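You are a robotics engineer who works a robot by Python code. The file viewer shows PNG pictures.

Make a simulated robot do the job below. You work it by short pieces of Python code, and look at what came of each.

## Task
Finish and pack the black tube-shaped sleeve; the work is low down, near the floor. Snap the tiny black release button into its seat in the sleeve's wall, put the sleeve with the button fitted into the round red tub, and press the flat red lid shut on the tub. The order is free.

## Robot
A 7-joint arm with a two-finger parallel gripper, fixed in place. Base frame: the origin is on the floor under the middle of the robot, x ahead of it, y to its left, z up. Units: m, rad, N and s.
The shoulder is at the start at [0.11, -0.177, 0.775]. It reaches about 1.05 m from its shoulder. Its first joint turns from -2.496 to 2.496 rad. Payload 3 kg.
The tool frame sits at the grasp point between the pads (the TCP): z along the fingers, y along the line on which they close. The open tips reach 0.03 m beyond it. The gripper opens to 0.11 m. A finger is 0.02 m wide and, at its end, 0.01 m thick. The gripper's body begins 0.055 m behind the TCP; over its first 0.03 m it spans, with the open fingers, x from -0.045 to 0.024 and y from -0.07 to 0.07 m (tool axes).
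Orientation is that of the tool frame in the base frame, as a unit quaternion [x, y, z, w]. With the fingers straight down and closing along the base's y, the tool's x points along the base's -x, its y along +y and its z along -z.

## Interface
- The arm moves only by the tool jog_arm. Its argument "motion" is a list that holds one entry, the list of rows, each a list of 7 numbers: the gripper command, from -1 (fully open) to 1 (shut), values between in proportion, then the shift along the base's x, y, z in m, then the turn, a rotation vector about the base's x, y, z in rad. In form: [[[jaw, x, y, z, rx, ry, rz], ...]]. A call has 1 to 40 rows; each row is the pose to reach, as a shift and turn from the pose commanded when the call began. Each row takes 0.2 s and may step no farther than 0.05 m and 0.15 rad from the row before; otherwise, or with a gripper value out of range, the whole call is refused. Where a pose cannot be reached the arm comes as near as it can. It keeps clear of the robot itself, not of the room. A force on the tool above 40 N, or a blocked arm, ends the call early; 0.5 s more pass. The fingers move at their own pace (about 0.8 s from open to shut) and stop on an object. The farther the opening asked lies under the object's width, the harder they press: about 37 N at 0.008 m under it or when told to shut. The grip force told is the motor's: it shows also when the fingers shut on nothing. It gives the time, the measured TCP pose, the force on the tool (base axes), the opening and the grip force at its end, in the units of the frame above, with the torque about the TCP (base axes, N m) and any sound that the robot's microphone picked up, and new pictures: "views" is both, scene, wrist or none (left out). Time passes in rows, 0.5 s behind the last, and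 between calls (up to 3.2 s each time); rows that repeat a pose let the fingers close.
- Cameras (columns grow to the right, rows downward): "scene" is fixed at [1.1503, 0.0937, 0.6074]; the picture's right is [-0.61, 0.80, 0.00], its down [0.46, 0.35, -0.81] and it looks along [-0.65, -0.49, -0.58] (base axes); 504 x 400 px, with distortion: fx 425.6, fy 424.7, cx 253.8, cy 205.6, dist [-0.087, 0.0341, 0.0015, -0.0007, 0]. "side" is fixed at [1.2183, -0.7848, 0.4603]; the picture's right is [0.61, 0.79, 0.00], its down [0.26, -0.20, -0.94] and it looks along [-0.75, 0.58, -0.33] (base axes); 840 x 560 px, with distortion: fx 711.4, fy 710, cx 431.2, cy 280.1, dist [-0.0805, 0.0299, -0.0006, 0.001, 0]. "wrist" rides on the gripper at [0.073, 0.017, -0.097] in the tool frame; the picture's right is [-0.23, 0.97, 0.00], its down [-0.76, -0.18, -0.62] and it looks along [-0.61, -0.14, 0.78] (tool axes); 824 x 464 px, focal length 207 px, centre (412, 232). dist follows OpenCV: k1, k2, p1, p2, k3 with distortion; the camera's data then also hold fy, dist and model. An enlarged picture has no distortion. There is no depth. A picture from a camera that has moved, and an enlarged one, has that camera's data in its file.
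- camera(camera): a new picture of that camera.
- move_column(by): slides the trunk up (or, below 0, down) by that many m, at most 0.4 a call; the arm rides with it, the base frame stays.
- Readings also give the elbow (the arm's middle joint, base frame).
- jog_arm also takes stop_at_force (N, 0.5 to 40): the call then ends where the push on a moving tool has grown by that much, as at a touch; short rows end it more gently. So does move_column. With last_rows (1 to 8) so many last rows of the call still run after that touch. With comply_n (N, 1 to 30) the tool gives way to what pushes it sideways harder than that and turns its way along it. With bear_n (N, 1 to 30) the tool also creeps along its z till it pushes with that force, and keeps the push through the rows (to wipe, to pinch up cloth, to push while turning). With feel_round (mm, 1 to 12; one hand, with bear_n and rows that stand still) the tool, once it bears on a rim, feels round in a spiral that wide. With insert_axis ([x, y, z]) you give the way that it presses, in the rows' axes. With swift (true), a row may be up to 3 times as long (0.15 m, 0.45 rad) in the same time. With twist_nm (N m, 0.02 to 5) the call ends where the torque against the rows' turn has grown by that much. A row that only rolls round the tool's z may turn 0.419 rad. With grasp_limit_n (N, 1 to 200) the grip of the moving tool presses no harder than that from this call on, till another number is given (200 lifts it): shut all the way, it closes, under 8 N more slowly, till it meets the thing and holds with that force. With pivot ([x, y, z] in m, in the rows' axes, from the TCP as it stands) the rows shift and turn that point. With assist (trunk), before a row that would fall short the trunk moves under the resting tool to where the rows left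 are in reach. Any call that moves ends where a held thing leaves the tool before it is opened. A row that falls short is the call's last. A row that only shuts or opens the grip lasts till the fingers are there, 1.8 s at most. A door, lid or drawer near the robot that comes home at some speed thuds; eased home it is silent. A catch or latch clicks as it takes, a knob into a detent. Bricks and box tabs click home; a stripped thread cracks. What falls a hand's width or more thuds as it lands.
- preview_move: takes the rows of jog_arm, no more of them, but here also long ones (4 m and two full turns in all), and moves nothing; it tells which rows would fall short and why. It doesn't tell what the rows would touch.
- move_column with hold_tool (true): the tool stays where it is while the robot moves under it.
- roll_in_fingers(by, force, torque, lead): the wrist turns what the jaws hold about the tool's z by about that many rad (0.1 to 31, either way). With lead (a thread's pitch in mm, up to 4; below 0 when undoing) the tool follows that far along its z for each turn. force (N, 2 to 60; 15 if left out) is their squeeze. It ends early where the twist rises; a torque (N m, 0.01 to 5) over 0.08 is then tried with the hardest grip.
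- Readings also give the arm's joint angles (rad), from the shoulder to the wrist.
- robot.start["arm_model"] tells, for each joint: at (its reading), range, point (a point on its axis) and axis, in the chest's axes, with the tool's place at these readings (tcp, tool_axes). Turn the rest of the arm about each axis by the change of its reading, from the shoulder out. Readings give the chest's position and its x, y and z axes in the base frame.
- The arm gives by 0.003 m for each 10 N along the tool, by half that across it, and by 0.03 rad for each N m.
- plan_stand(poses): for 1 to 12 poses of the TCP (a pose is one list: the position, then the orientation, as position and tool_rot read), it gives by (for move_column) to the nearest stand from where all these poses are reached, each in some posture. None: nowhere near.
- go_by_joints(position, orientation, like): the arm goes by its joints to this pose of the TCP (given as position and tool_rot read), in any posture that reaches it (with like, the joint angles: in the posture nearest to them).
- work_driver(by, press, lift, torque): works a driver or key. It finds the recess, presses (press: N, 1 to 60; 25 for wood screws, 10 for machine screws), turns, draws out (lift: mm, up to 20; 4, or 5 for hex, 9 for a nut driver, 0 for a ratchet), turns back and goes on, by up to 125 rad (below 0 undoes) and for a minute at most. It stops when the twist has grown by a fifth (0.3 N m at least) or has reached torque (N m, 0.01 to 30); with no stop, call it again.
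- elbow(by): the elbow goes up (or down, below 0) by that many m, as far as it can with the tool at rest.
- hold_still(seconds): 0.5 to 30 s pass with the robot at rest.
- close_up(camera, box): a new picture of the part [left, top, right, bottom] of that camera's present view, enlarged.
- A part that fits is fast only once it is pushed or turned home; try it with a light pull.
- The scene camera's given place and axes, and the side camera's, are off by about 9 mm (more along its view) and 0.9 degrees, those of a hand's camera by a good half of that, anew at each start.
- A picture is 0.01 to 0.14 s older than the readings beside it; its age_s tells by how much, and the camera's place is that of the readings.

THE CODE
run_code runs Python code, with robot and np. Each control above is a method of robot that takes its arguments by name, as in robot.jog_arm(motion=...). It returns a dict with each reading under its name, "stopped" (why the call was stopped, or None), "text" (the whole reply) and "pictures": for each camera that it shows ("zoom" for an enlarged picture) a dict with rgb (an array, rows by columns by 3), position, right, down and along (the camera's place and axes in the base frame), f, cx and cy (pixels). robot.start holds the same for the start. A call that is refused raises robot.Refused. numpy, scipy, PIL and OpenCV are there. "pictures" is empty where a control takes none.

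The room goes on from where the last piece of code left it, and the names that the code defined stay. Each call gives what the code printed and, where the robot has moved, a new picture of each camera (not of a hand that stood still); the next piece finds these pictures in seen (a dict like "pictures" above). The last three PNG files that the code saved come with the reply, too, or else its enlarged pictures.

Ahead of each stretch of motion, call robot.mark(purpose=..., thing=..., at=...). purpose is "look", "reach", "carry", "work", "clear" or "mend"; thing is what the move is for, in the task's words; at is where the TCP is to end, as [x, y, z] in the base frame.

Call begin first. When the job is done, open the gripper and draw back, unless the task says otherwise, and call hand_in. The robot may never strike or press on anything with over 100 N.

Request:
begin()

```text
The code runs in /workdir/runs/start0.
t: 0.0
position: [0.2432, -0.4929, 0.2892]
tool_rot: [0.0, 1.0, 0.001, -0.001]
wrist_force: [0.0, 1.1, -0.6]
wrist_torque: [-0.02, -0.02, -0.01]
opening: 0.1099
gripper_force: 0.1
joint angles: [1.3, 0.143, 0.627, 0.635, 1.778, -0.688, -0.209]
elbow: [0.0302, -0.4481, 0.4904]
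trunk travel left (down, up): [-0.082, 0.808]
chest position: [0.0002, -0.0018, 0.6903]
chest axes: [[1.0, -0.0002, -0.0002], [0.0002, 1.0, 0.0025], [0.0002, -0.0025, 1.0]]
at 0 s; pictures: scene, wrist, side
```

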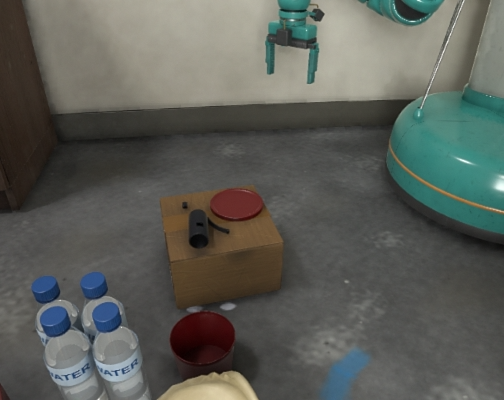

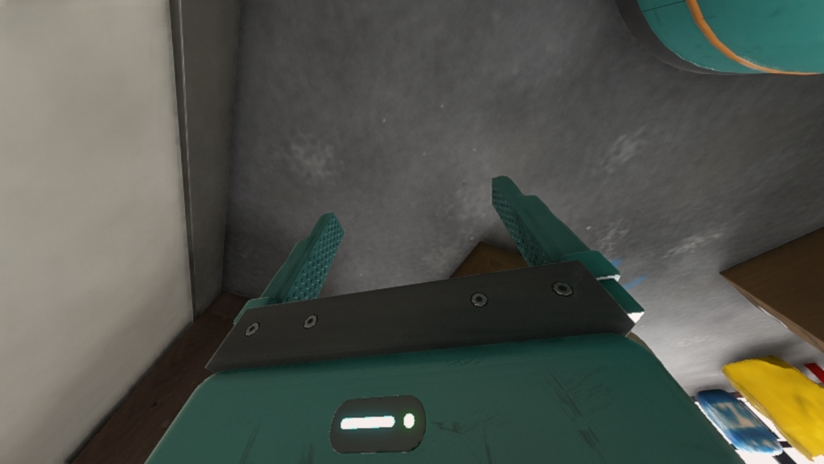

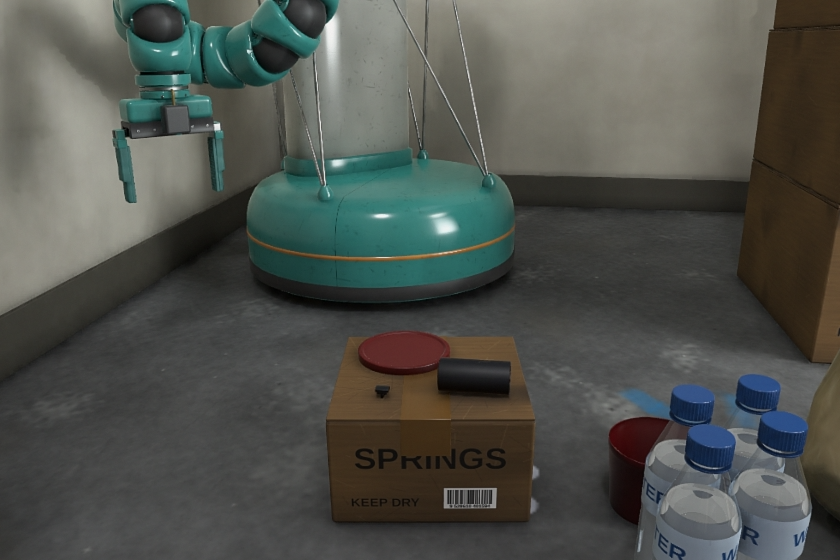

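```python
print(robot.start.keys())
print(robot.start['text'])
print(robot.start['arm_model'])
from PIL import Image
def save(p,name):
    Image.fromarray(np.asarray(p['rgb']).astype(np.uint8)).save(name)
z1=robot.close_up(camera='scene',box=[160,175,270,262])
z2=robot.close_up(camera='side',box=[350,320,530,420])
print(z1['text'], {k:v for k,v in z1['pictures']['zoom'].items() if k!='rgb'})
print({k:{a:b for a,b in v.items() if a!='rgb'} for k,v in robot.start['pictures'].items()})
```

```text
dict_keys(['stopped', 'text', 't', 'position', 'tool_rot', 'wrist_force', 'wrist_torque', 'opening', 'gripper_force', 'joint angles', 'elbow', 'trunk travel left (down, up)', 'chest position', 'chest axes', 'pictures', 'arm_model'])
t: 0.0
position: [0.2432, -0.4929, 0.2892]
tool_rot: [0.0, 1.0, 0.001, -0.001]
wrist_force: [0.0, 1.1, -0.6]
wrist_torque: [-0.02, -0.02, -0.01]
opening: 0.1099
gripper_force: 0.1
joint angles: [1.3, 0.143, 0.627, 0.635, 1.778, -0.688, -0.209]
elbow: [0.0302, -0.4481, 0.4904]
trunk travel left (down, up): [-0.082, 0.808]
chest position: [0.0002, -0.0018, 0.6903]
chest axes: [[1.0, -0.0002, -0.0002], [0.0002, 1.0, 0.0025], [0.0002, -0.0025, 1.0]]
{'at': [1.30027, 0.14364, 0.6264, 0.63513, 1.77936, -0.68696, -0.20857], 'range': [[-2.46091, 2.46091], [-0.41888, 0.64577], [-0.62832, 0.62832], [-0.29671, 0.64577], [-2.86234, 2.86234], [-0.68068, 0.68068], [-3.00197, 3.00197]], 'point': [[0.1099, -0.1753, 0.0856], [0.1173, -0.2026, -0.1263], [0.0937, -0.2605, -0.2333], [0.0315, -0.4465, -0.1978], [0.0877, -0.4583, -0.1671], [0.2416, -0.491, -0.2023], [0.2416, -0.4912, -0.2623]], 'axis': [[0.0002, -0.0025, -1.0], [-2.8909, -0.8018, 0.0015], [-0.4855, 1.7488, -0.8401], [-1.6304, 1.204, 3.4485], [0.8632, -0.181, 0.4713], [-0.6212, -2.935, 0.0107], [-0.0002, -0.0036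, -1.0]], 'slides': [False, False, False, False, False, False, False], 'tcp': [0.2416, -0.4917, -0.3973], 'tool_axes': [[-1.0, -0.0001, 0.0002], [-0.0001, 1.0, -0.0036], [-0.0002, -0.0036, -1.0]]}
4.51 times; it has an f, cx and cy of its own {'position': array([1.1503, 0.0937, 0.6074]), 'right': array([-0.6053,  0.796 ,  0.    ]), 'down': array([ 0.464 ,  0.3528, -0.8125]), 'along': array([-0.6468, -0.4918, -0.5829]), 'f': 1921.3, 'cx': 428.0, 'cy': 139.1, 'age_s': 0.044}
{'scene': {'position': array([1.1503, 0.0937, 0.6074]), 'right': array([-0.6053,  0.796 ,  0.    ]), 'down': array([ 0.464 ,  0.3528, -0.8125]), 'along': array([-0.6468, -0.4918, -0.5829]), 'f': 425.6, 'cx': 253.8, 'cy': 205.6, 'fy': 424.7, 'dist': array([-0.087 ,  0.0341,  0.0015, -0.0007,  0.    ]), 'model': 'radial', 'age_s': 0.044}, 'wrist': {'position': array([ 0.1698, -0.4758,  0.3865]), 'right': array([0.2272, 0.9738, 0.002 ]), 'down': array([ 0.7624, -0.1792,  0.6218]), 'along': array([ 0.6059, -0.1398, -0.7831]), 'f': 206.6, 'cx': 412.0, 'cy': 232.0, 'age_s': 0.029}, 'side': {'position': array([ 1.2183, -0.7848,  0.4603]), 'right': array([0.6103, 0.7922, 0.    ]), 'down': array([ 0.2642, -0.2036, -0.9427]), 'along': array([-0.7468,  0.5753, -0.3336]), 'f': 711.4, 'cx': 431.2, 'cy': 280.1, 'fy': 710.0, 'dist': array([-0.0805,  0.0299, -0.0006,  0.001 ,  0.    ]), 'model': 'radial', 'age_s': 0.039}}
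at 0 s; pictures: 002_zoom.png, 003_zoom.png
```

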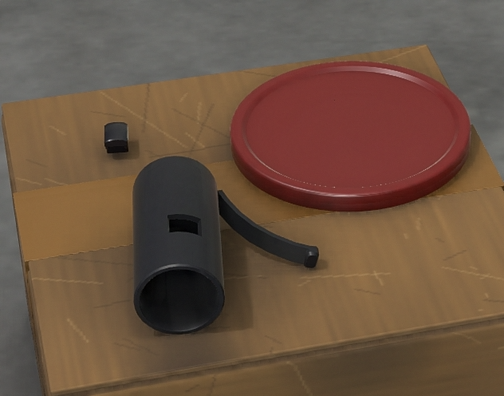

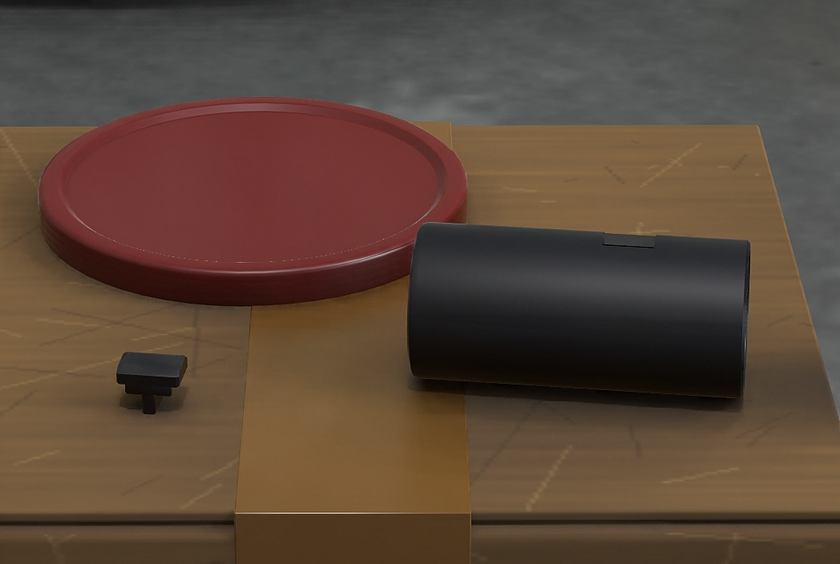

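```python
import cv2
def zoom(cam,box,name=None,gain=1.0,gamma=1.0,scale=1):
    r=robot.close_up(camera=cam,box=box); p=r['pictures']['zoom']
    if name:
        im=np.asarray(p['rgb']).astype(float)/255
        im=np.clip((im*gain)**gamma,0,1)
        im=(im*255).astype(np.uint8)
        if scale!=1: im=cv2.resize(im,None,fx=scale,fy=scale,interpolation=cv2.INTER_CUBIC)
        Image.fromarray(im).save(name)
    return p
sb=zoom('scene',[170,194,200,218],'a.png',1.3,0.6,2)
db=zoom('side',[360,377,405,407],'b.png',1.3,0.6)
ss=zoom('scene',[178,204,238,252],'c.png',1.3,0.6,2)
for p in (sb,db,ss): print(p['rgb'].shape,p['f'],p['cx'],p['cy'])
```

```text
(396, 504, 3) 6216.5 1259.3 192.6
(564, 840, 3) 10600.6 1148.3 -1393.5
(396, 504, 3) 3484.9 627.7 13.5
at 0 s; pictures: a.png, b.png, c.png
```

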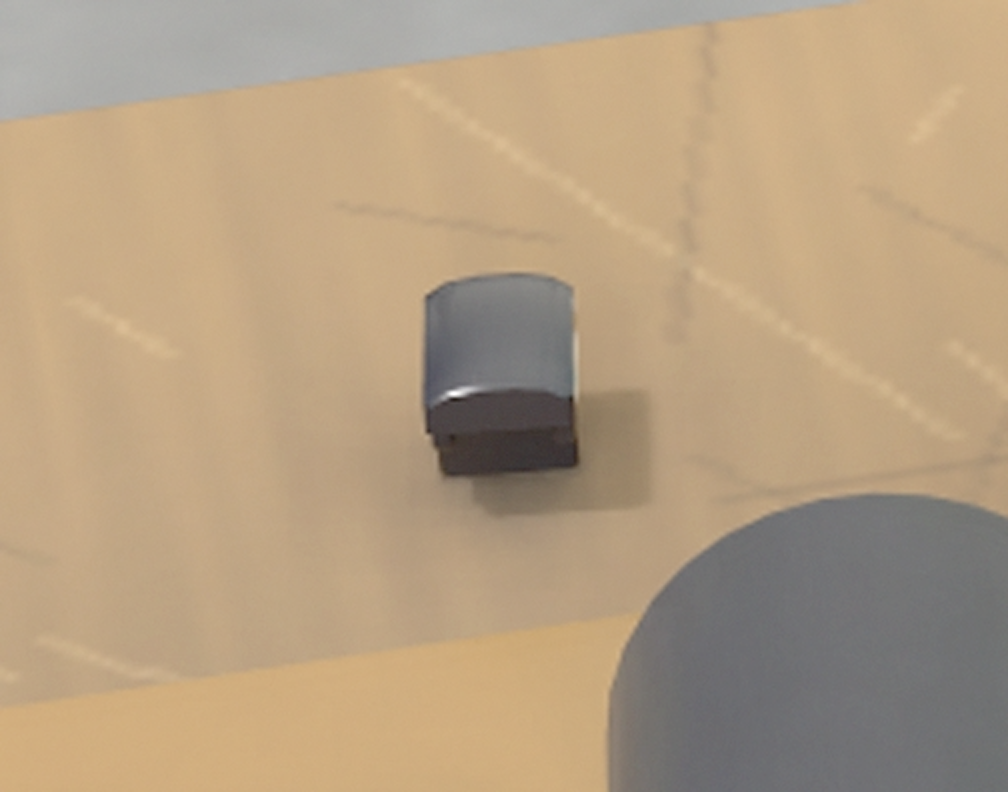

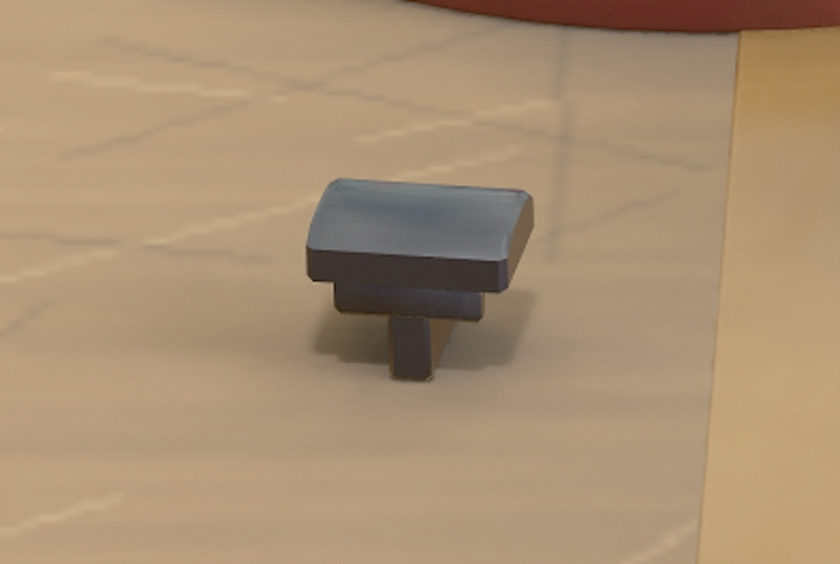

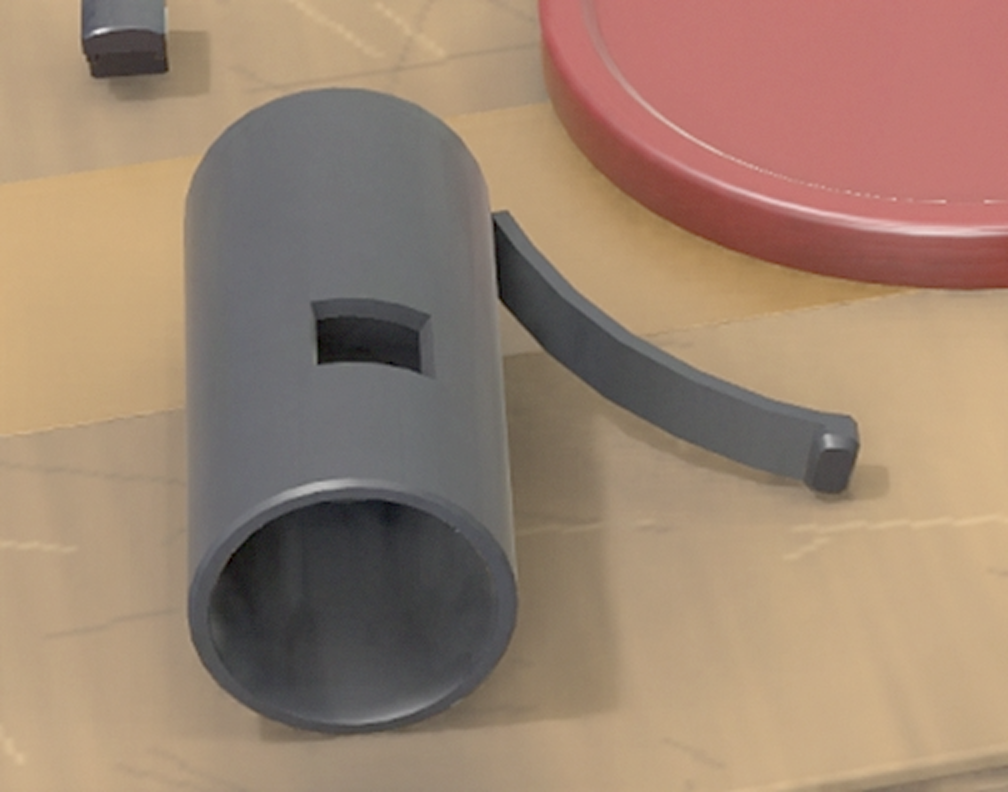

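```python
st=zoom('scene',[155,300,255,385],'a.png',1.3,0.7,2)
dt=zoom('side',[595,400,745,530],'b.png',1.3,0.7)
ds=zoom('side',[430,350,520,405],'c.png',1.5,0.55)
for p in (st,dt,ds): print(p['rgb'].shape,p['f'],p['cx'],p['cy'])
```

```text
(396, 504, 3) 1915.6 475.0 -427.1
(564, 840, 3) 2961.4 -591.0 -503.5
(564, 840, 3) 6619.0 11.1 -628.8
at 0 s; pictures: a.png, b.png, c.png
```

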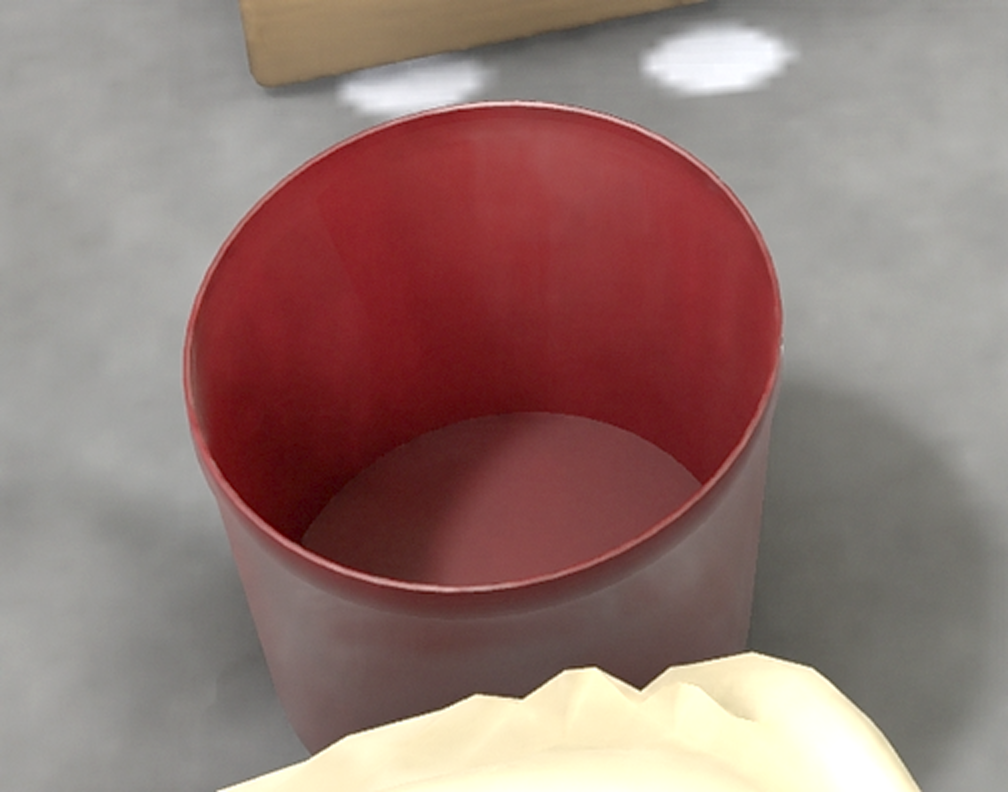

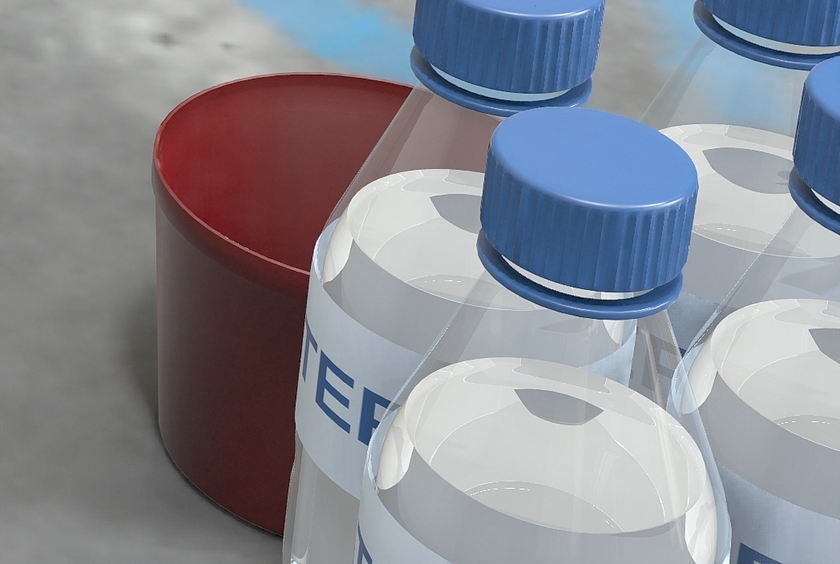

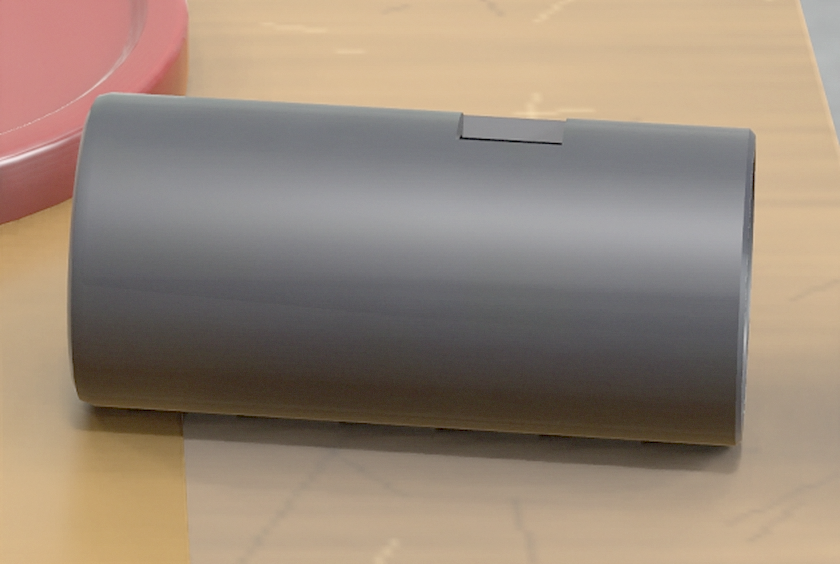

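```python
from scipy.spatial.transform import Rotation as Rot
from scipy.optimize import least_squares
np.set_printoptions(precision=4,suppress=True,linewidth=150)
def ray(p,u,v):
    if 'dist' in p and p.get('dist') is not None:
        K=np.array([[p['f'],0,p['cx']],[0,p.get('fy',p['f']),p['cy']],[0,0,1]])
        x,y=cv2.undistortPoints(np.array([[[u,v]]],float),K,np.array(p['dist']))[0,0]
    else:
        x=(u-p['cx'])/p['f'];y=(v-p['cy'])/p.get('fy',p['f'])
    d=np.array(p['along'])+x*np.array(p['right'])+y*np.array(p['down'])
    return np.array(p['position']),d/np.linalg.norm(d)
def tri(*obs):
    A=np.zeros((3,3));b=np.zeros(3);rs=[]
    for p,u,v in obs:
        o,d=ray(p,u,v);M=np.eye(3)-np.outer(d,d);A+=M;b+=M@o;rs.append((o,M))
    X=np.linalg.solve(A,b)
    return X,[round(float(np.linalg.norm(M@(X-o))),4) for o,M in rs]
def onz(p,u,v,z):
    o,d=ray(p,u,v);return o+d*(z-o[2])/d[2]
S=robot.start['pictures']['scene'];D=robot.start['pictures']['side']
for a,b in [((160,198),(327,419)),((170,262),(535,419)),((283,242),(514,337)),((254,184),(349,337)),((177,308),(529,521)),((270,75),(131,203)),((311,84),(218,191))]:
    print(tri((S,*a),(D,*b)))
print('button',tri((sb,250,168),(db,420,210)))
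sbox=zoom('scene',[150,175,300,315],'a.png',1.2,0.7,2)
dbox=zoom('side',[315,325,545,530],'b.png',1.2,0.7,1)
dg=zoom('side',[90,85,260,215],'c.png',1.2,0.7,1)
```

```text
(array([ 0.6892, -0.5015,  0.1078]), [0.0022, 0.0022])
(array([ 0.8107, -0.3437,  0.1075]), [0.0026, 0.0026])
(array([ 0.6506, -0.2197,  0.105 ]), [0.0003, 0.0003])
(array([ 0.5274, -0.3793,  0.1048]), [0.0003, 0.0003])
(array([ 0.8114, -0.3442, -0.0109]), [0.0023, 0.0023])
(array([ 0.2437, -0.5418,  0.242 ]), [0.0025, 0.0025])
(array([ 0.2407, -0.4182,  0.242 ]), [0.0011, 0.0011])
button (array([ 0.6833, -0.4336,  0.118 ]), [0.0018, 0.0018])
at 0 s; pictures: a.png, b.png, c.png
```

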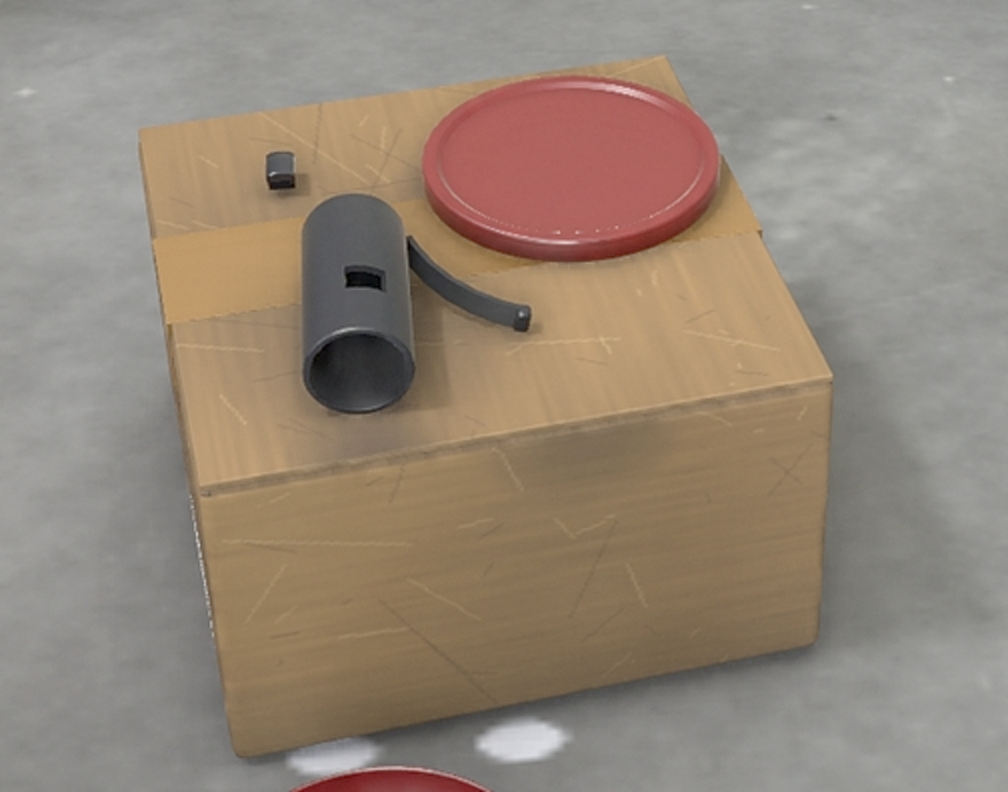

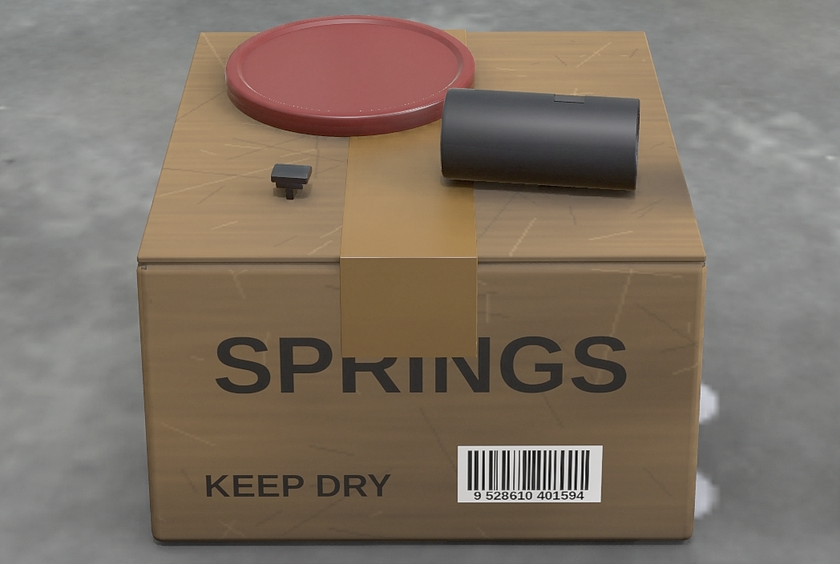

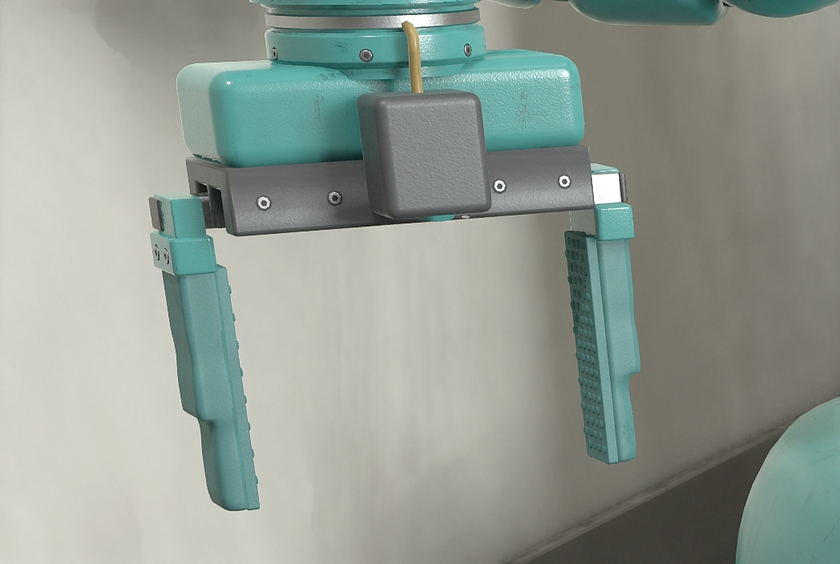

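```python
sg=zoom('scene',[245,15,340,90],'a.png',1.2,0.7,2)
dg1=zoom('side',[100,165,160,208],'b.png',1.2,0.7,1)
dg2=zoom('side',[185,155,245,198],'c.png',1.2,0.7,1)
```

```text
at 0 s; pictures: a.png, b.png, c.png
```

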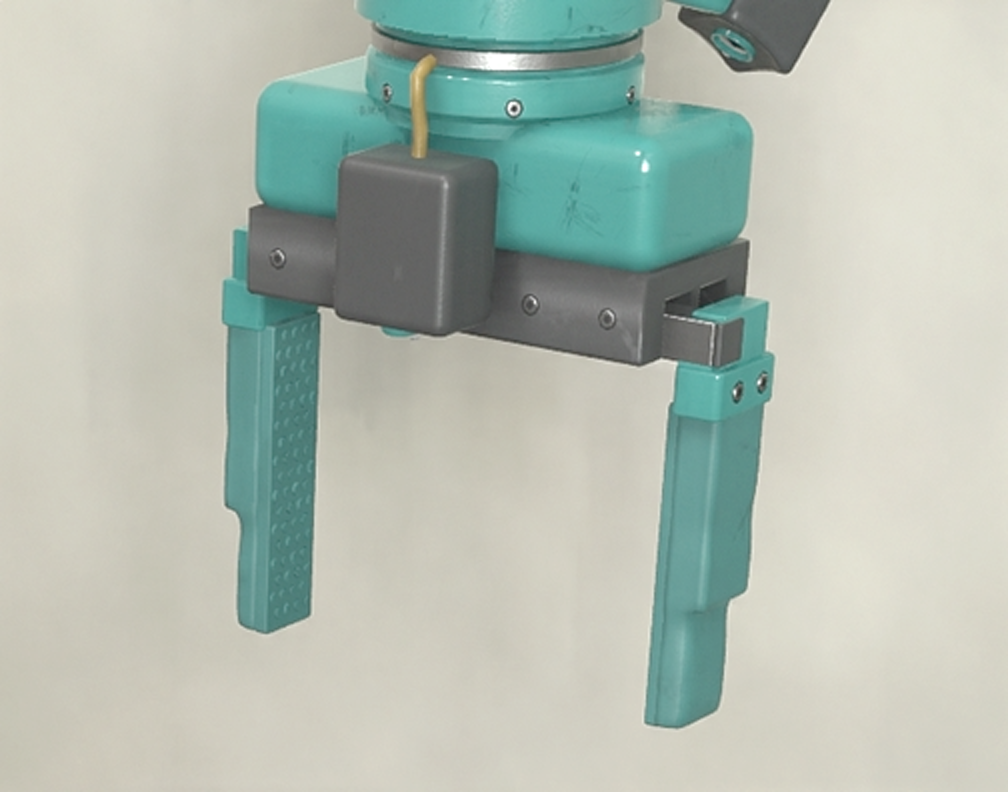

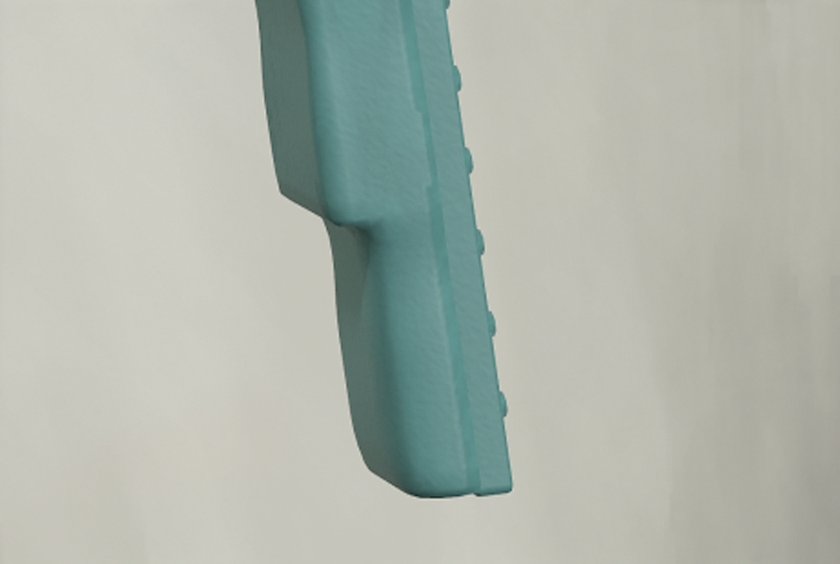

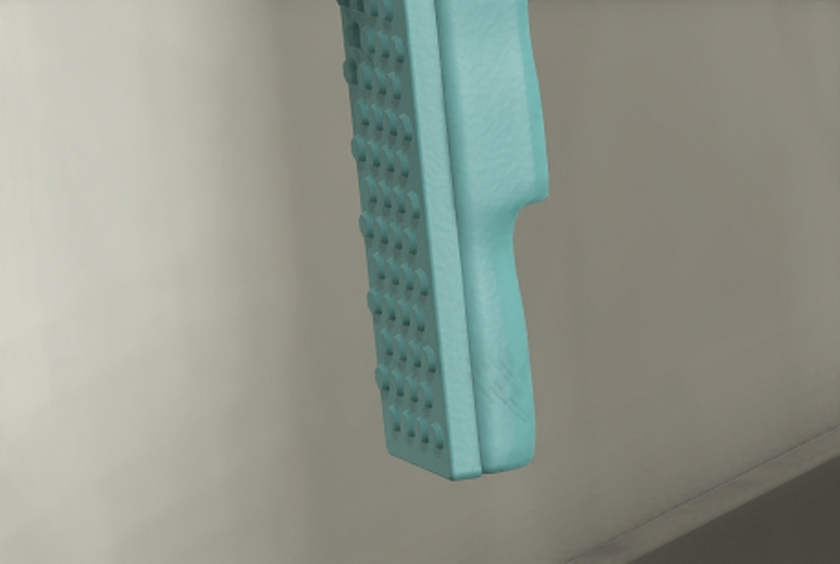

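```python
CAM0={'scene':S,'side':D}
def R0(c):
    p=CAM0[c];M=np.array([p['right'],p['down'],p['along']]).T
    U,_,Vt=np.linalg.svd(M);return U@Vt
def nrm(p,u,v,s=1):
    return np.array([(u/s-p['cx'])/p['f'],(v/s-p['cy'])/p['f']])
corr={'scene':np.zeros(6),'side':np.zeros(6)}
R0c={c:R0(c) for c in CAM0}
def pose(c,cr=None):
    d=(cr or corr)[c]
    return np.array(CAM0[c]['position'])+d[:3],Rot.from_rotvec(d[3:]).as_matrix()@R0c[c]
def projn(c,X,cr=None):
    o,R=pose(c,cr);q=(np.asarray(X)-o)@R
    return q[...,:2]/q[...,2:]
def which(p): return 'scene' if abs(p['position'][1]-0.0937)<1e-3 else 'side'
def proj(p,X):
    return projn(which(p),X)*p['f']+np.array([p['cx'],p['cy']])
def fix(p):
    o,R=pose(which(p));q=dict(p);q['position']=o;q['right'],q['down'],q['along']=R.T;return q
def toolpt(r,v): return np.array(r['position'])+Rot.from_quat(r['tool_rot']).apply(v)
r0=robot.start
known=[('scene',nrm(sg,267,633,2),toolpt(r0,[-.01,-.055,.03])),('scene',nrm(sg,310,616,2),toolpt(r0,[.01,-.055,.03])),('scene',nrm(sg,644,723,2),toolpt(r0,[-.01,.055,.03])),
('side',nrm(dg1,512,490),toolpt(r0,[-.01,-.055,.03])),('side',nrm(dg2,453,480),toolpt(r0,[-.01,.055,.03])),('side',nrm(dg2,388,455),toolpt(r0,[.01,.055,.03]))]
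pairs=[(nrm(sg,277,258,2),nrm(dg,263,203),None),(nrm(sg,530,303,2),nrm(dg,500,186),None),(nrm(sg,607,319,2),nrm(dg,565,182),None),
(nrm(sg,387,92,2),nrm(dg,366,55),None),(nrm(sg,514,108,2),nrm(dg,468,50),None),
(nrm(sbox,138,129,2),nrm(dbox,137,258),'top'),(nrm(sbox,667,56,2),nrm(dbox,200,32),'top'),(nrm(sbox,832,374,2),nrm(dbox,645,31),'top'),(nrm(sbox,201,485,2),nrm(dbox,706,258),'top'),
(nrm(sbox,152,240,2),nrm(dbox,340,257),'top'),(nrm(sbox,168,323,2),nrm(dbox,478,257),'top'),(nrm(sbox,762,231,2),nrm(dbox,467,30),'top'),
(nrm(sbox,237,760,2),nrm(dbox,694,543),'floor')]
def trin(a,b,cr=None):
    A=np.zeros((3,3));bb=np.zeros(3)
    for c,n in (('scene',a),('side',b)):
        o,R=pose(c,cr);d=R@np.r_[n,1];d/=np.linalg.norm(d);M=np.eye(3)-np.outer(d,d);A+=M;bb+=M@o
    return np.linalg.solve(A,bb)
def BA(verbose=True):
    global corr,ztop
    def res(x):
        cr={'scene':x[:6],'side':x[6:12]};out=[]
        for c in cr: out+=list(cr[c][:3]/0.006)+list(cr[c][3:]/0.01)
        for k in known:
            c,n,X=k[:3];sg_=k[3] if len(k)>3 else 0.001
            out+=list((projn(c,X,cr)-n)/sg_)
        for a,b,t in pairs:
            X=trin(a,b,cr);out+=list((projn('scene',X,cr)-a)/0.0006)+list((projn('side',X,cr)-b)/0.0006)
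            if t=='top': out.append((X[2]-x[12])/0.0005)
            if t=='floor': out.append(X[2]/0.002)
        return np.array(out)
    s=least_squares(res,np.r_[np.zeros(12),0.12],x_scale=0.01)
    corr={'scene':s.x[:6],'side':s.x[6:12]};ztop=s.x[12]
    if verbose:
        print(corr,ztop,s.cost)
        for k in known: print(k[0],(projn(k[0],k[2])-k[1])*1000)
        for a,b,t in pairs:
            X=trin(a,b);print(t,X,(projn('scene',X)-a)*1000)
BA()
def T(pa,ua,va,pb,ub,vb,sa=1,sb_=1):
    a=nrm(pa,ua,va,sa);b=nrm(pb,ub,vb,sb_);X=trin(a,b);return X,float(np.linalg.norm(projn('scene',X)-a))
```

```text
{'scene': array([-0.0094, -0.0101, -0.0054, -0.0069,  0.0143,  0.0074]), 'side': array([ 0.0023, -0.0038, -0.0011,  0.0094,  0.0118,  0.0098])} 0.11881302392315753 16.12487153842806
scene [0.4316 0.223 ]
scene [ 1.0111 -0.3215]
scene [-1.5161 -0.3029]
side [1.6311 0.1844]
side [-0.8452  0.4258]
side [-1.0807 -0.0406]
None [ 0.2654 -0.5395  0.3538] [0.0018 0.0733]
None [ 0.2653 -0.4676  0.3541] [-0.0004  0.1643]
None [ 0.2653 -0.4467  0.3538] [-0.0003  0.0296]
None [ 0.2711 -0.5057  0.3959] [0.0029 0.0897]
None [ 0.2672 -0.4736  0.3958] [0.0017 0.0931]
top [ 0.6855 -0.51    0.1186] [ 0.0026 -0.0112]
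top [ 0.5256 -0.3893  0.1181] [ 0.0639 -0.3669]
top [ 0.6459 -0.2304  0.1191] [-0.0085  0.0348]
top [ 0.8043 -0.3505  0.1182] [-0.1383  0.3843]
top [ 0.7294 -0.454   0.1195] [ 0.0909 -0.3287]
top [ 0.7577 -0.4153  0.1195] [-0.042   0.1367]
top [ 0.5968 -0.2931  0.1189] [ 0.02   -0.0926]
floor [ 0.8059 -0.3502 -0.0005] [ 0.04   -0.0926]
at 0 s; pictures: none, as the robot has not moved
```

```python
sl=zoom('scene',[200,178,272,232]);dl=zoom('side',[350,318,460,390])
def redmask(p,th):
    im=cv2.GaussianBlur(np.asarray(p['rgb']).astype(np.float32),(0,0),0.7)
    return ((im[...,0]+5)/(im[...,1]+5)>th)&((im[...,2]+3)/(im[...,1]+3)>0.78)
def contour(m):
    cs,_=cv2.findContours(m.astype(np.uint8),cv2.RETR_EXTERNAL,cv2.CHAIN_APPROX_NONE);return max(cs,key=cv2.contourArea)[:,0,:].astype(float)+0.5
def circ(c,r,z,n=180):
    a=np.linspace(0,2*np.pi,n,endpoint=False);return np.c_[c[0]+r*np.cos(a),c[1]+r*np.sin(a),np.full(n,z)]
from scipy.spatial import ConvexHull
def hulld(P,pts):
    h=ConvexHull(P);return (pts@h.equations[:,:2].T+h.equations[:,2]).max(1)
def overlay(p,curves,name,gain=1.2,gamma=0.7,scale=1,pts=None,closed=True,pf=None):
    im=(np.clip((np.asarray(p['rgb'])/255*gain)**gamma,0,1)*255).astype(np.uint8)
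    im=np.ascontiguousarray(cv2.resize(im,None,fx=scale,fy=scale,interpolation=cv2.INTER_CUBIC))
    cols=[(0,255,0),(255,255,0),(0,255,255),(255,0,255)]
    for i,cu in enumerate(curves):
        q=((pf or proj)(p,cu)*scale-0.5)*16
        cv2.polylines(im,[np.round(q).astype(np.int32)],closed,cols[i%4],1,cv2.LINE_AA,4)
    if pts is not None:
        for u,v in pts: cv2.circle(im,(int(u*scale),int(v*scale)),1,(0,0,255),-1)
    Image.fromarray(im).save(name)
c1=contour(redmask(sl,1.55))[::4];c2=contour(redmask(dl,1.55))[::4]
def lidm(x): return np.vstack([circ(x,x[2],ztop+0.0003),circ(x,x[2],x[3]-0.0012),circ(x,x[2]-0.0012,x[3])])
s=least_squares(lambda x:np.r_[hulld(proj(sl,lidm(x)),c1)+.5,hulld(proj(dl,lidm(x)),c2)+.5],[0.6,-0.37,0.05,0.13],loss='cauchy',x_scale=0.001)
LID=s.x;print(LID,np.median(abs(s.fun)))
overlay(sl,[circ(LID,LID[2],ztop),circ(LID,LID[2]-.0012,LID[3])],'a.png',scale=2,pts=c1)
overlay(dl,[circ(LID,LID[2],ztop),circ(LID,LID[2]-.0012,LID[3])],'b.png',pts=c2)
t1=np.array([(185,360),(200,295),(250,212),(330,148),(420,112),(510,101),(600,114),(690,155),(750,220),(782,320),(770,400),(715,485),(620,555),(540,582),(450,592),(370,581),(290,546),(215,475)])/2
t2=np.array([(153,155),(165,118),(210,90),(260,77),(320,73),(410,85),(175,200),(230,243),(305,273)])
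def rimd(p,x,pts): return hulld(proj(p,circ(x,x[2],x[3])),pts)
s=least_squares(lambda x:np.r_[rimd(st,x,t1),rimd(dt,x,t2)],[0.85,-0.22,0.05,0.09],x_scale=0.001);TUB=s.x;print(TUB,s.fun)
overlay(st,[circ(TUB,TUB[2],TUB[3]),circ(TUB,TUB[2]-0.002,0.002)],'c.png',scale=2)
```

```text
[ 0.61   -0.3666  0.0516  0.128 ] 3.4708329264437197
[ 0.8611 -0.2279  0.0495  0.0756] [ 0.1777 -0.4529  0.1773  0.3313  0.1497 -0.3184 -1.2635 -1.1172 -1.954  -0.6561  0.77    0.5532  0.7638  0.0035  0.087  -0.1373 -0.6605  0.2415
  1.7647  1.4846 -1.0416 -0.6718  0.4662  1.0563  0.4328 -0.1093 -1.8169]
at 0 s; pictures: a.png, b.png, c.png
```

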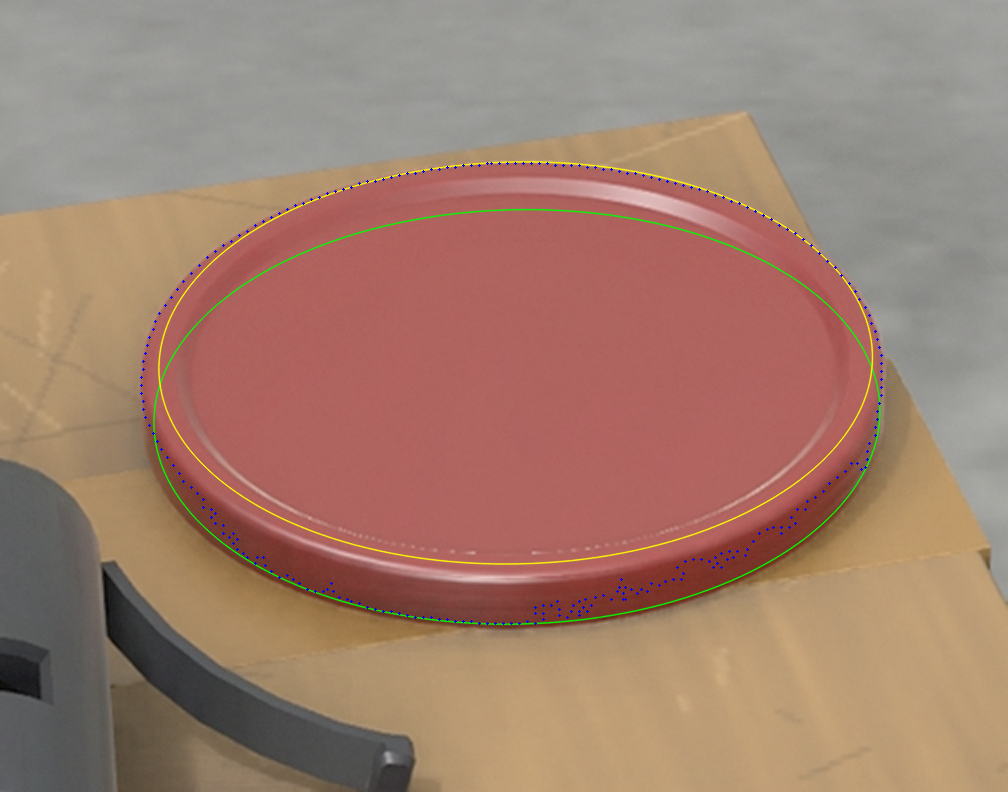

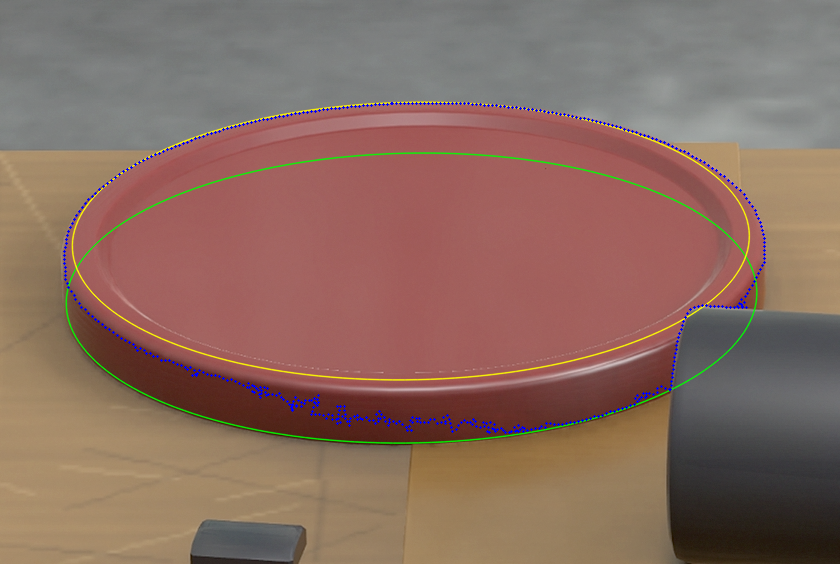

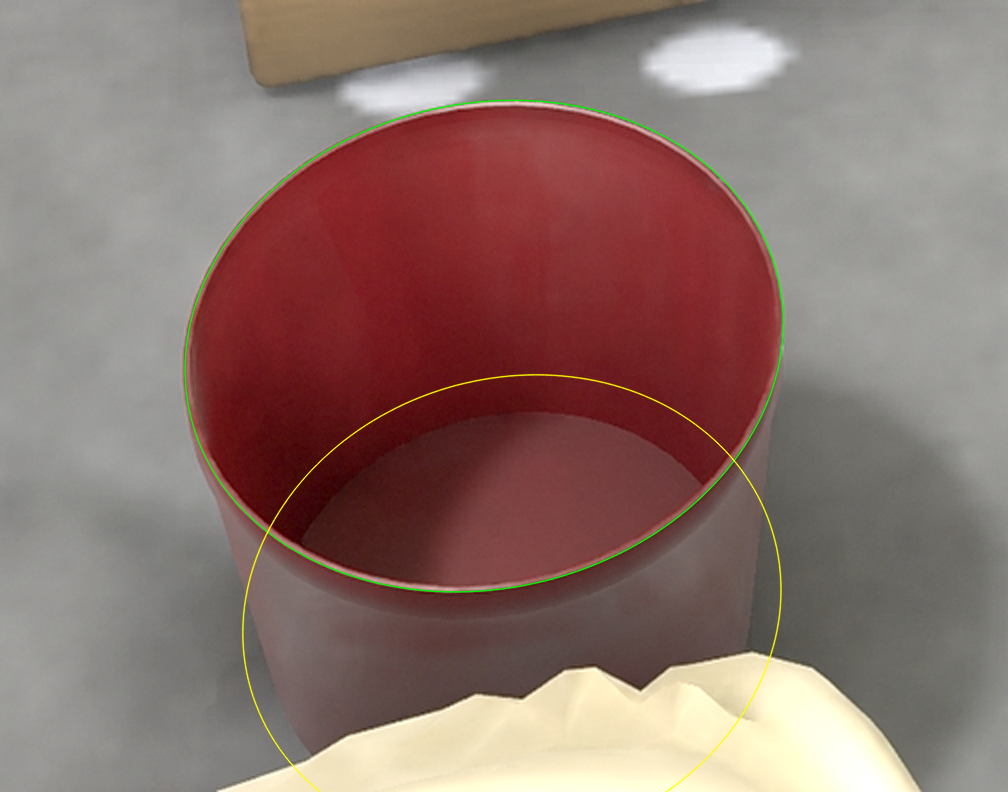

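```python
c1g=np.vstack([c1[c1[:,1]<205][::3],np.array([(170,490),(240,566),(350,610),(500,627),(640,612),(760,570),(840,510)])/2])
c2g=np.vstack([c2[c2[:,1]<265][::4],np.array([(72,330),(130,390),(250,431),(400,444),(550,429),(660,396)])])
def lidm(x): return np.vstack([circ(x,x[2]-0.0005,ztop+0.0003),circ(x,x[2],ztop+0.001),circ(x,x[2],x[3]-0.0015),circ(x,x[2]-0.0005,x[3]-0.0005),circ(x,x[2]-0.0015,x[3])])
s=least_squares(lambda x:np.r_[hulld(proj(sl,lidm(x)),c1g),hulld(proj(dl,lidm(x)),c2g)],[0.6,-0.37,0.05,0.13],x_scale=0.001)
LID=s.x;print('lid',LID,np.std(s.fun))
f1=np.array([(303,538),(350,478),(430,430),(530,411),(620,428),(702,485)])/2;f2=np.array([(162,445),(200,495),(280,537)])
for z in (0,0.002,0.004):
    s=least_squares(lambda x:rimd(st,[*x,z],f1),[.86,-.22,.045]);print('floor',z,s.x)
s=least_squares(lambda x:rimd(dt,[*TUB[:2],x[0],x[1]],f2),[.045,0]);print('bottom side',s.x,s.fun)
# sleeve
def slv(x,n=120):
    c=np.array([x[0],x[1],x[2]]);a=np.array([np.cos(x[3]),np.sin(x[3]),0]);b=np.array([-a[1],a[0],0]);t=np.linspace(0,2*np.pi,n,endpoint=False)
    ring=x[4]*(np.outer(np.cos(t),b)+np.outer(np.sin(t),[0,0,1]))
    return c+ring+a*x[5]/2,c+ring-a*x[5]/2
e1=np.array([(335,87),(260,108),(200,165),(184,240),(186,400),(188,600),(215,675),(280,722),(355,733),(440,712),(500,657),(518,590),(506,410),(490,200),(460,140),(400,98)])/2
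e2=np.array([(110,93),(250,101),(400,109),(600,120),(748,128),(757,170),(752,300),(741,440),(600,437),(400,425),(200,412),(85,403),(68,310),(74,190),(92,105)])
s=least_squares(lambda x:np.r_[hulld(proj(ss,np.vstack(slv(x))),e1)*2,hulld(proj(ds,np.vstack(slv(x))),e2)],[0.72,-0.36,0.135,0.7,0.016,0.072],x_scale=0.001);SL=s.x;print('sleeve',SL,np.degrees(SL[3]),np.std(s.fun))
overlay(ss,slv(SL),'a.png',1.3,.6,2);overlay(ds,slv(SL),'b.png',1.3,.6)
sa=np.array([np.cos(SL[3]),np.sin(SL[3]),0]);sbv=np.array([-sa[1],sa[0],0])
def oncyl(p,u,v,r,s_=1,far=False):
    o,d=ray(fix(p),u/s_,v/s_);o=o-SL[:3];o2=np.array([o@sbv,o[2]]);d2=np.array([d@sbv,d[2]])
    A=d2@d2;B=o2@d2;C=o2@o2-r*r;t=(-B+(1 if far else -1)*np.sqrt(max(B*B-A*C,0)))/A;X=o+t*d
    return np.array([X@sa*1000,X@sbv*1000,X[2]*1000,np.degrees(np.arctan2(X@sbv,X[2]))])
for u,v in [(311,302),(432,315),(435,377),(311,365)]: print(oncyl(ss,u,v,SL[4],2))
for u,v in [(456,139),(564,145)]: print(oncyl(ds,u,v,SL[4]))
sh=zoom('scene',[190,214,210,232],'c.png',1.6,0.55,2)
```

```text
lid [ 0.611  -0.3666  0.0523  0.1281] 0.762585461111625
floor 0 [ 0.8617 -0.2283  0.0413]
floor 0.002 [ 0.8627 -0.2272  0.0411]
floor 0.004 [ 0.8636 -0.2262  0.041 ]
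bottom side [ 0.0432 -0.0005] [-0.3066  1.0842 -0.781 ]
sleeve [ 0.7261 -0.3597  0.136   0.7881  0.0169  0.0718] 45.151950619529 2.2407102471727813
[ 3.7611 -2.5855 16.7254 -8.7876]
[ 3.5021 10.1004 13.5796 36.6415]
[14.5222 10.0464 13.6196 36.4141]
[14.8133 -2.8066 16.6897 -9.5459]
[ 4.1096 -2.4655 16.7435 -8.3768]
[15.7372 -2.4045 16.7524 -8.1679]
at 0 s; pictures: a.png, b.png, c.png
```

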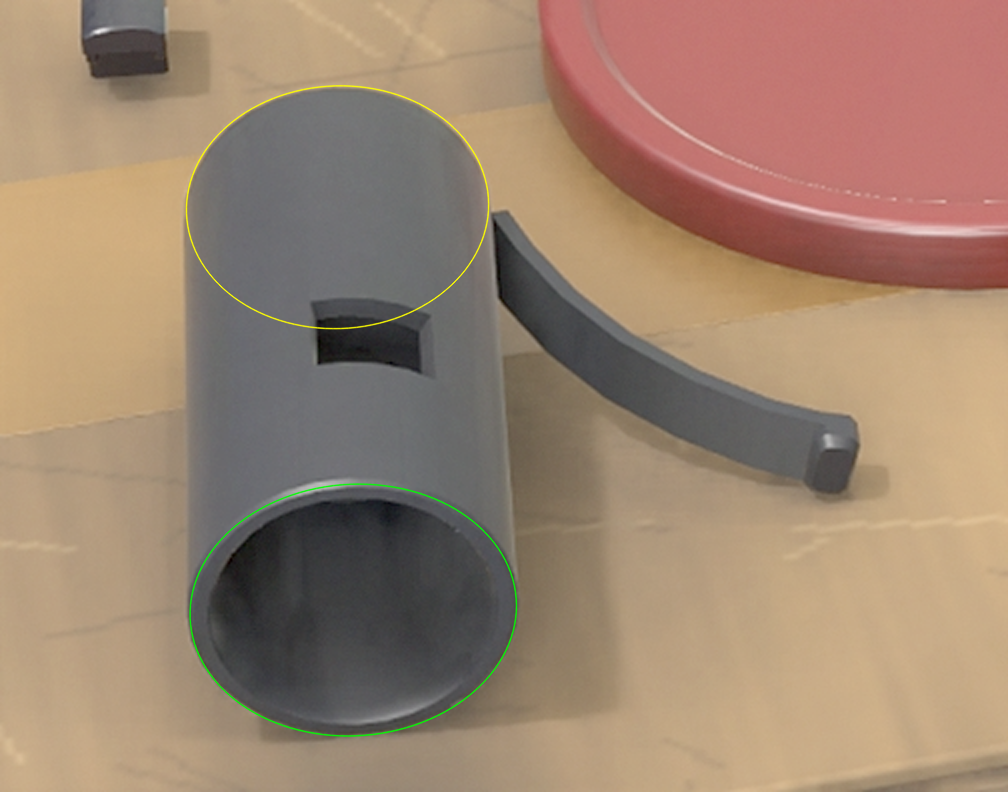

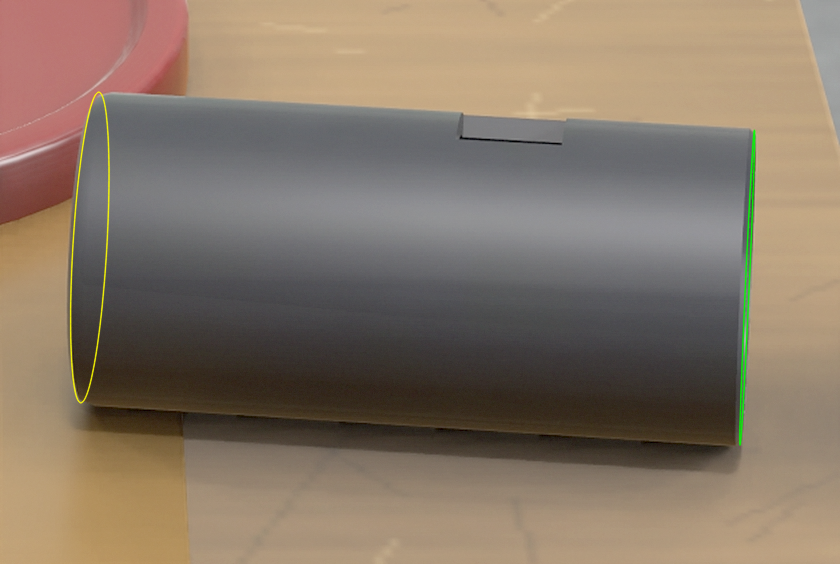

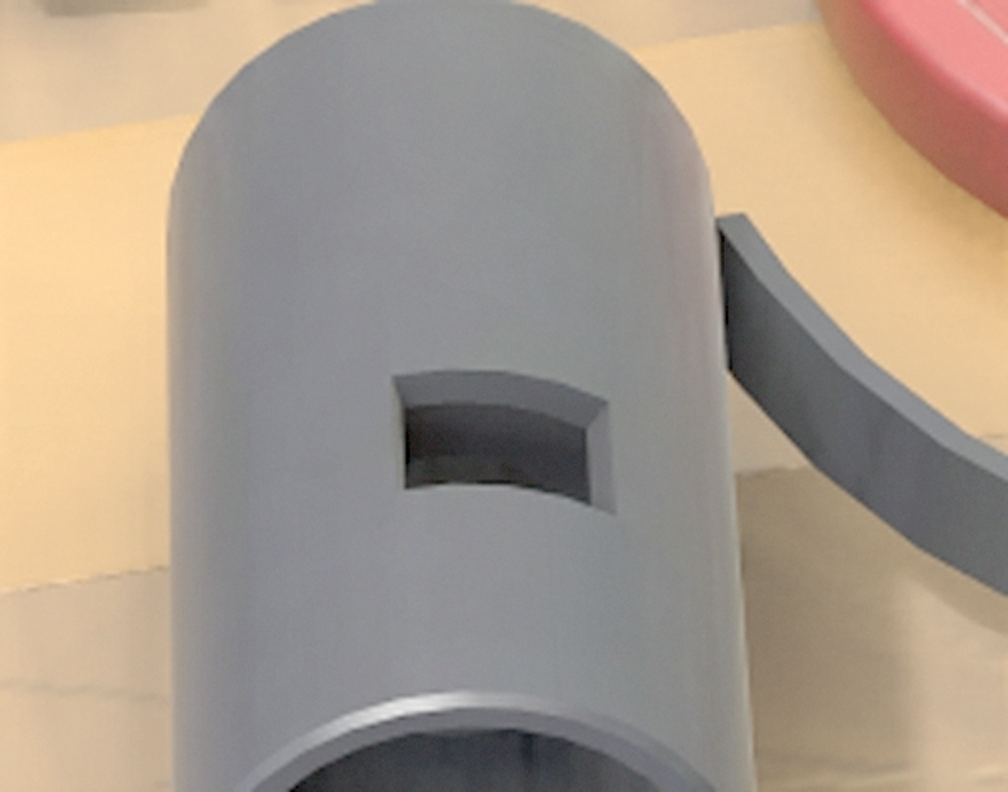

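```python
def zavg(cam,box,n=6):
    ps=[robot.close_up(camera=cam,box=box)['pictures']['zoom'] for _ in range(n)]
    p=dict(ps[0]);p['rgb']=np.mean([np.asarray(q['rgb'],float) for q in ps],0);return p
def show(p,name,crop=None,lo=0,hi=120,gamma=0.7,scale=3):
    im=np.asarray(p['rgb'],float)
    if crop: im=im[crop[1]:crop[3],crop[0]:crop[2]]
    im=(np.clip((im-lo)/(hi-lo),0,1)**gamma*255).astype(np.uint8)
    Image.fromarray(cv2.resize(im,None,fx=scale,fy=scale,interpolation=cv2.INTER_CUBIC)).save(name)
sb2=zavg('scene',[177,199,193,212]);db2=zavg('side',[369,382,396,400]);dh=zavg('side',[472,354,499,372])
show(sb2,'a.png',hi=90,scale=2);show(db2,'b.png',hi=90,scale=1);show(dh,'c.png',hi=110,scale=1)
for p in (sb2,db2,dh): print(p['f'],p['cx'],p['cy'])
```

```text
6216.5 1258.6 199.6
10600.6 1147.7 -1378.7
10600.6 -390.0 -957.4
at 0 s; pictures: a.png, b.png, c.png
```

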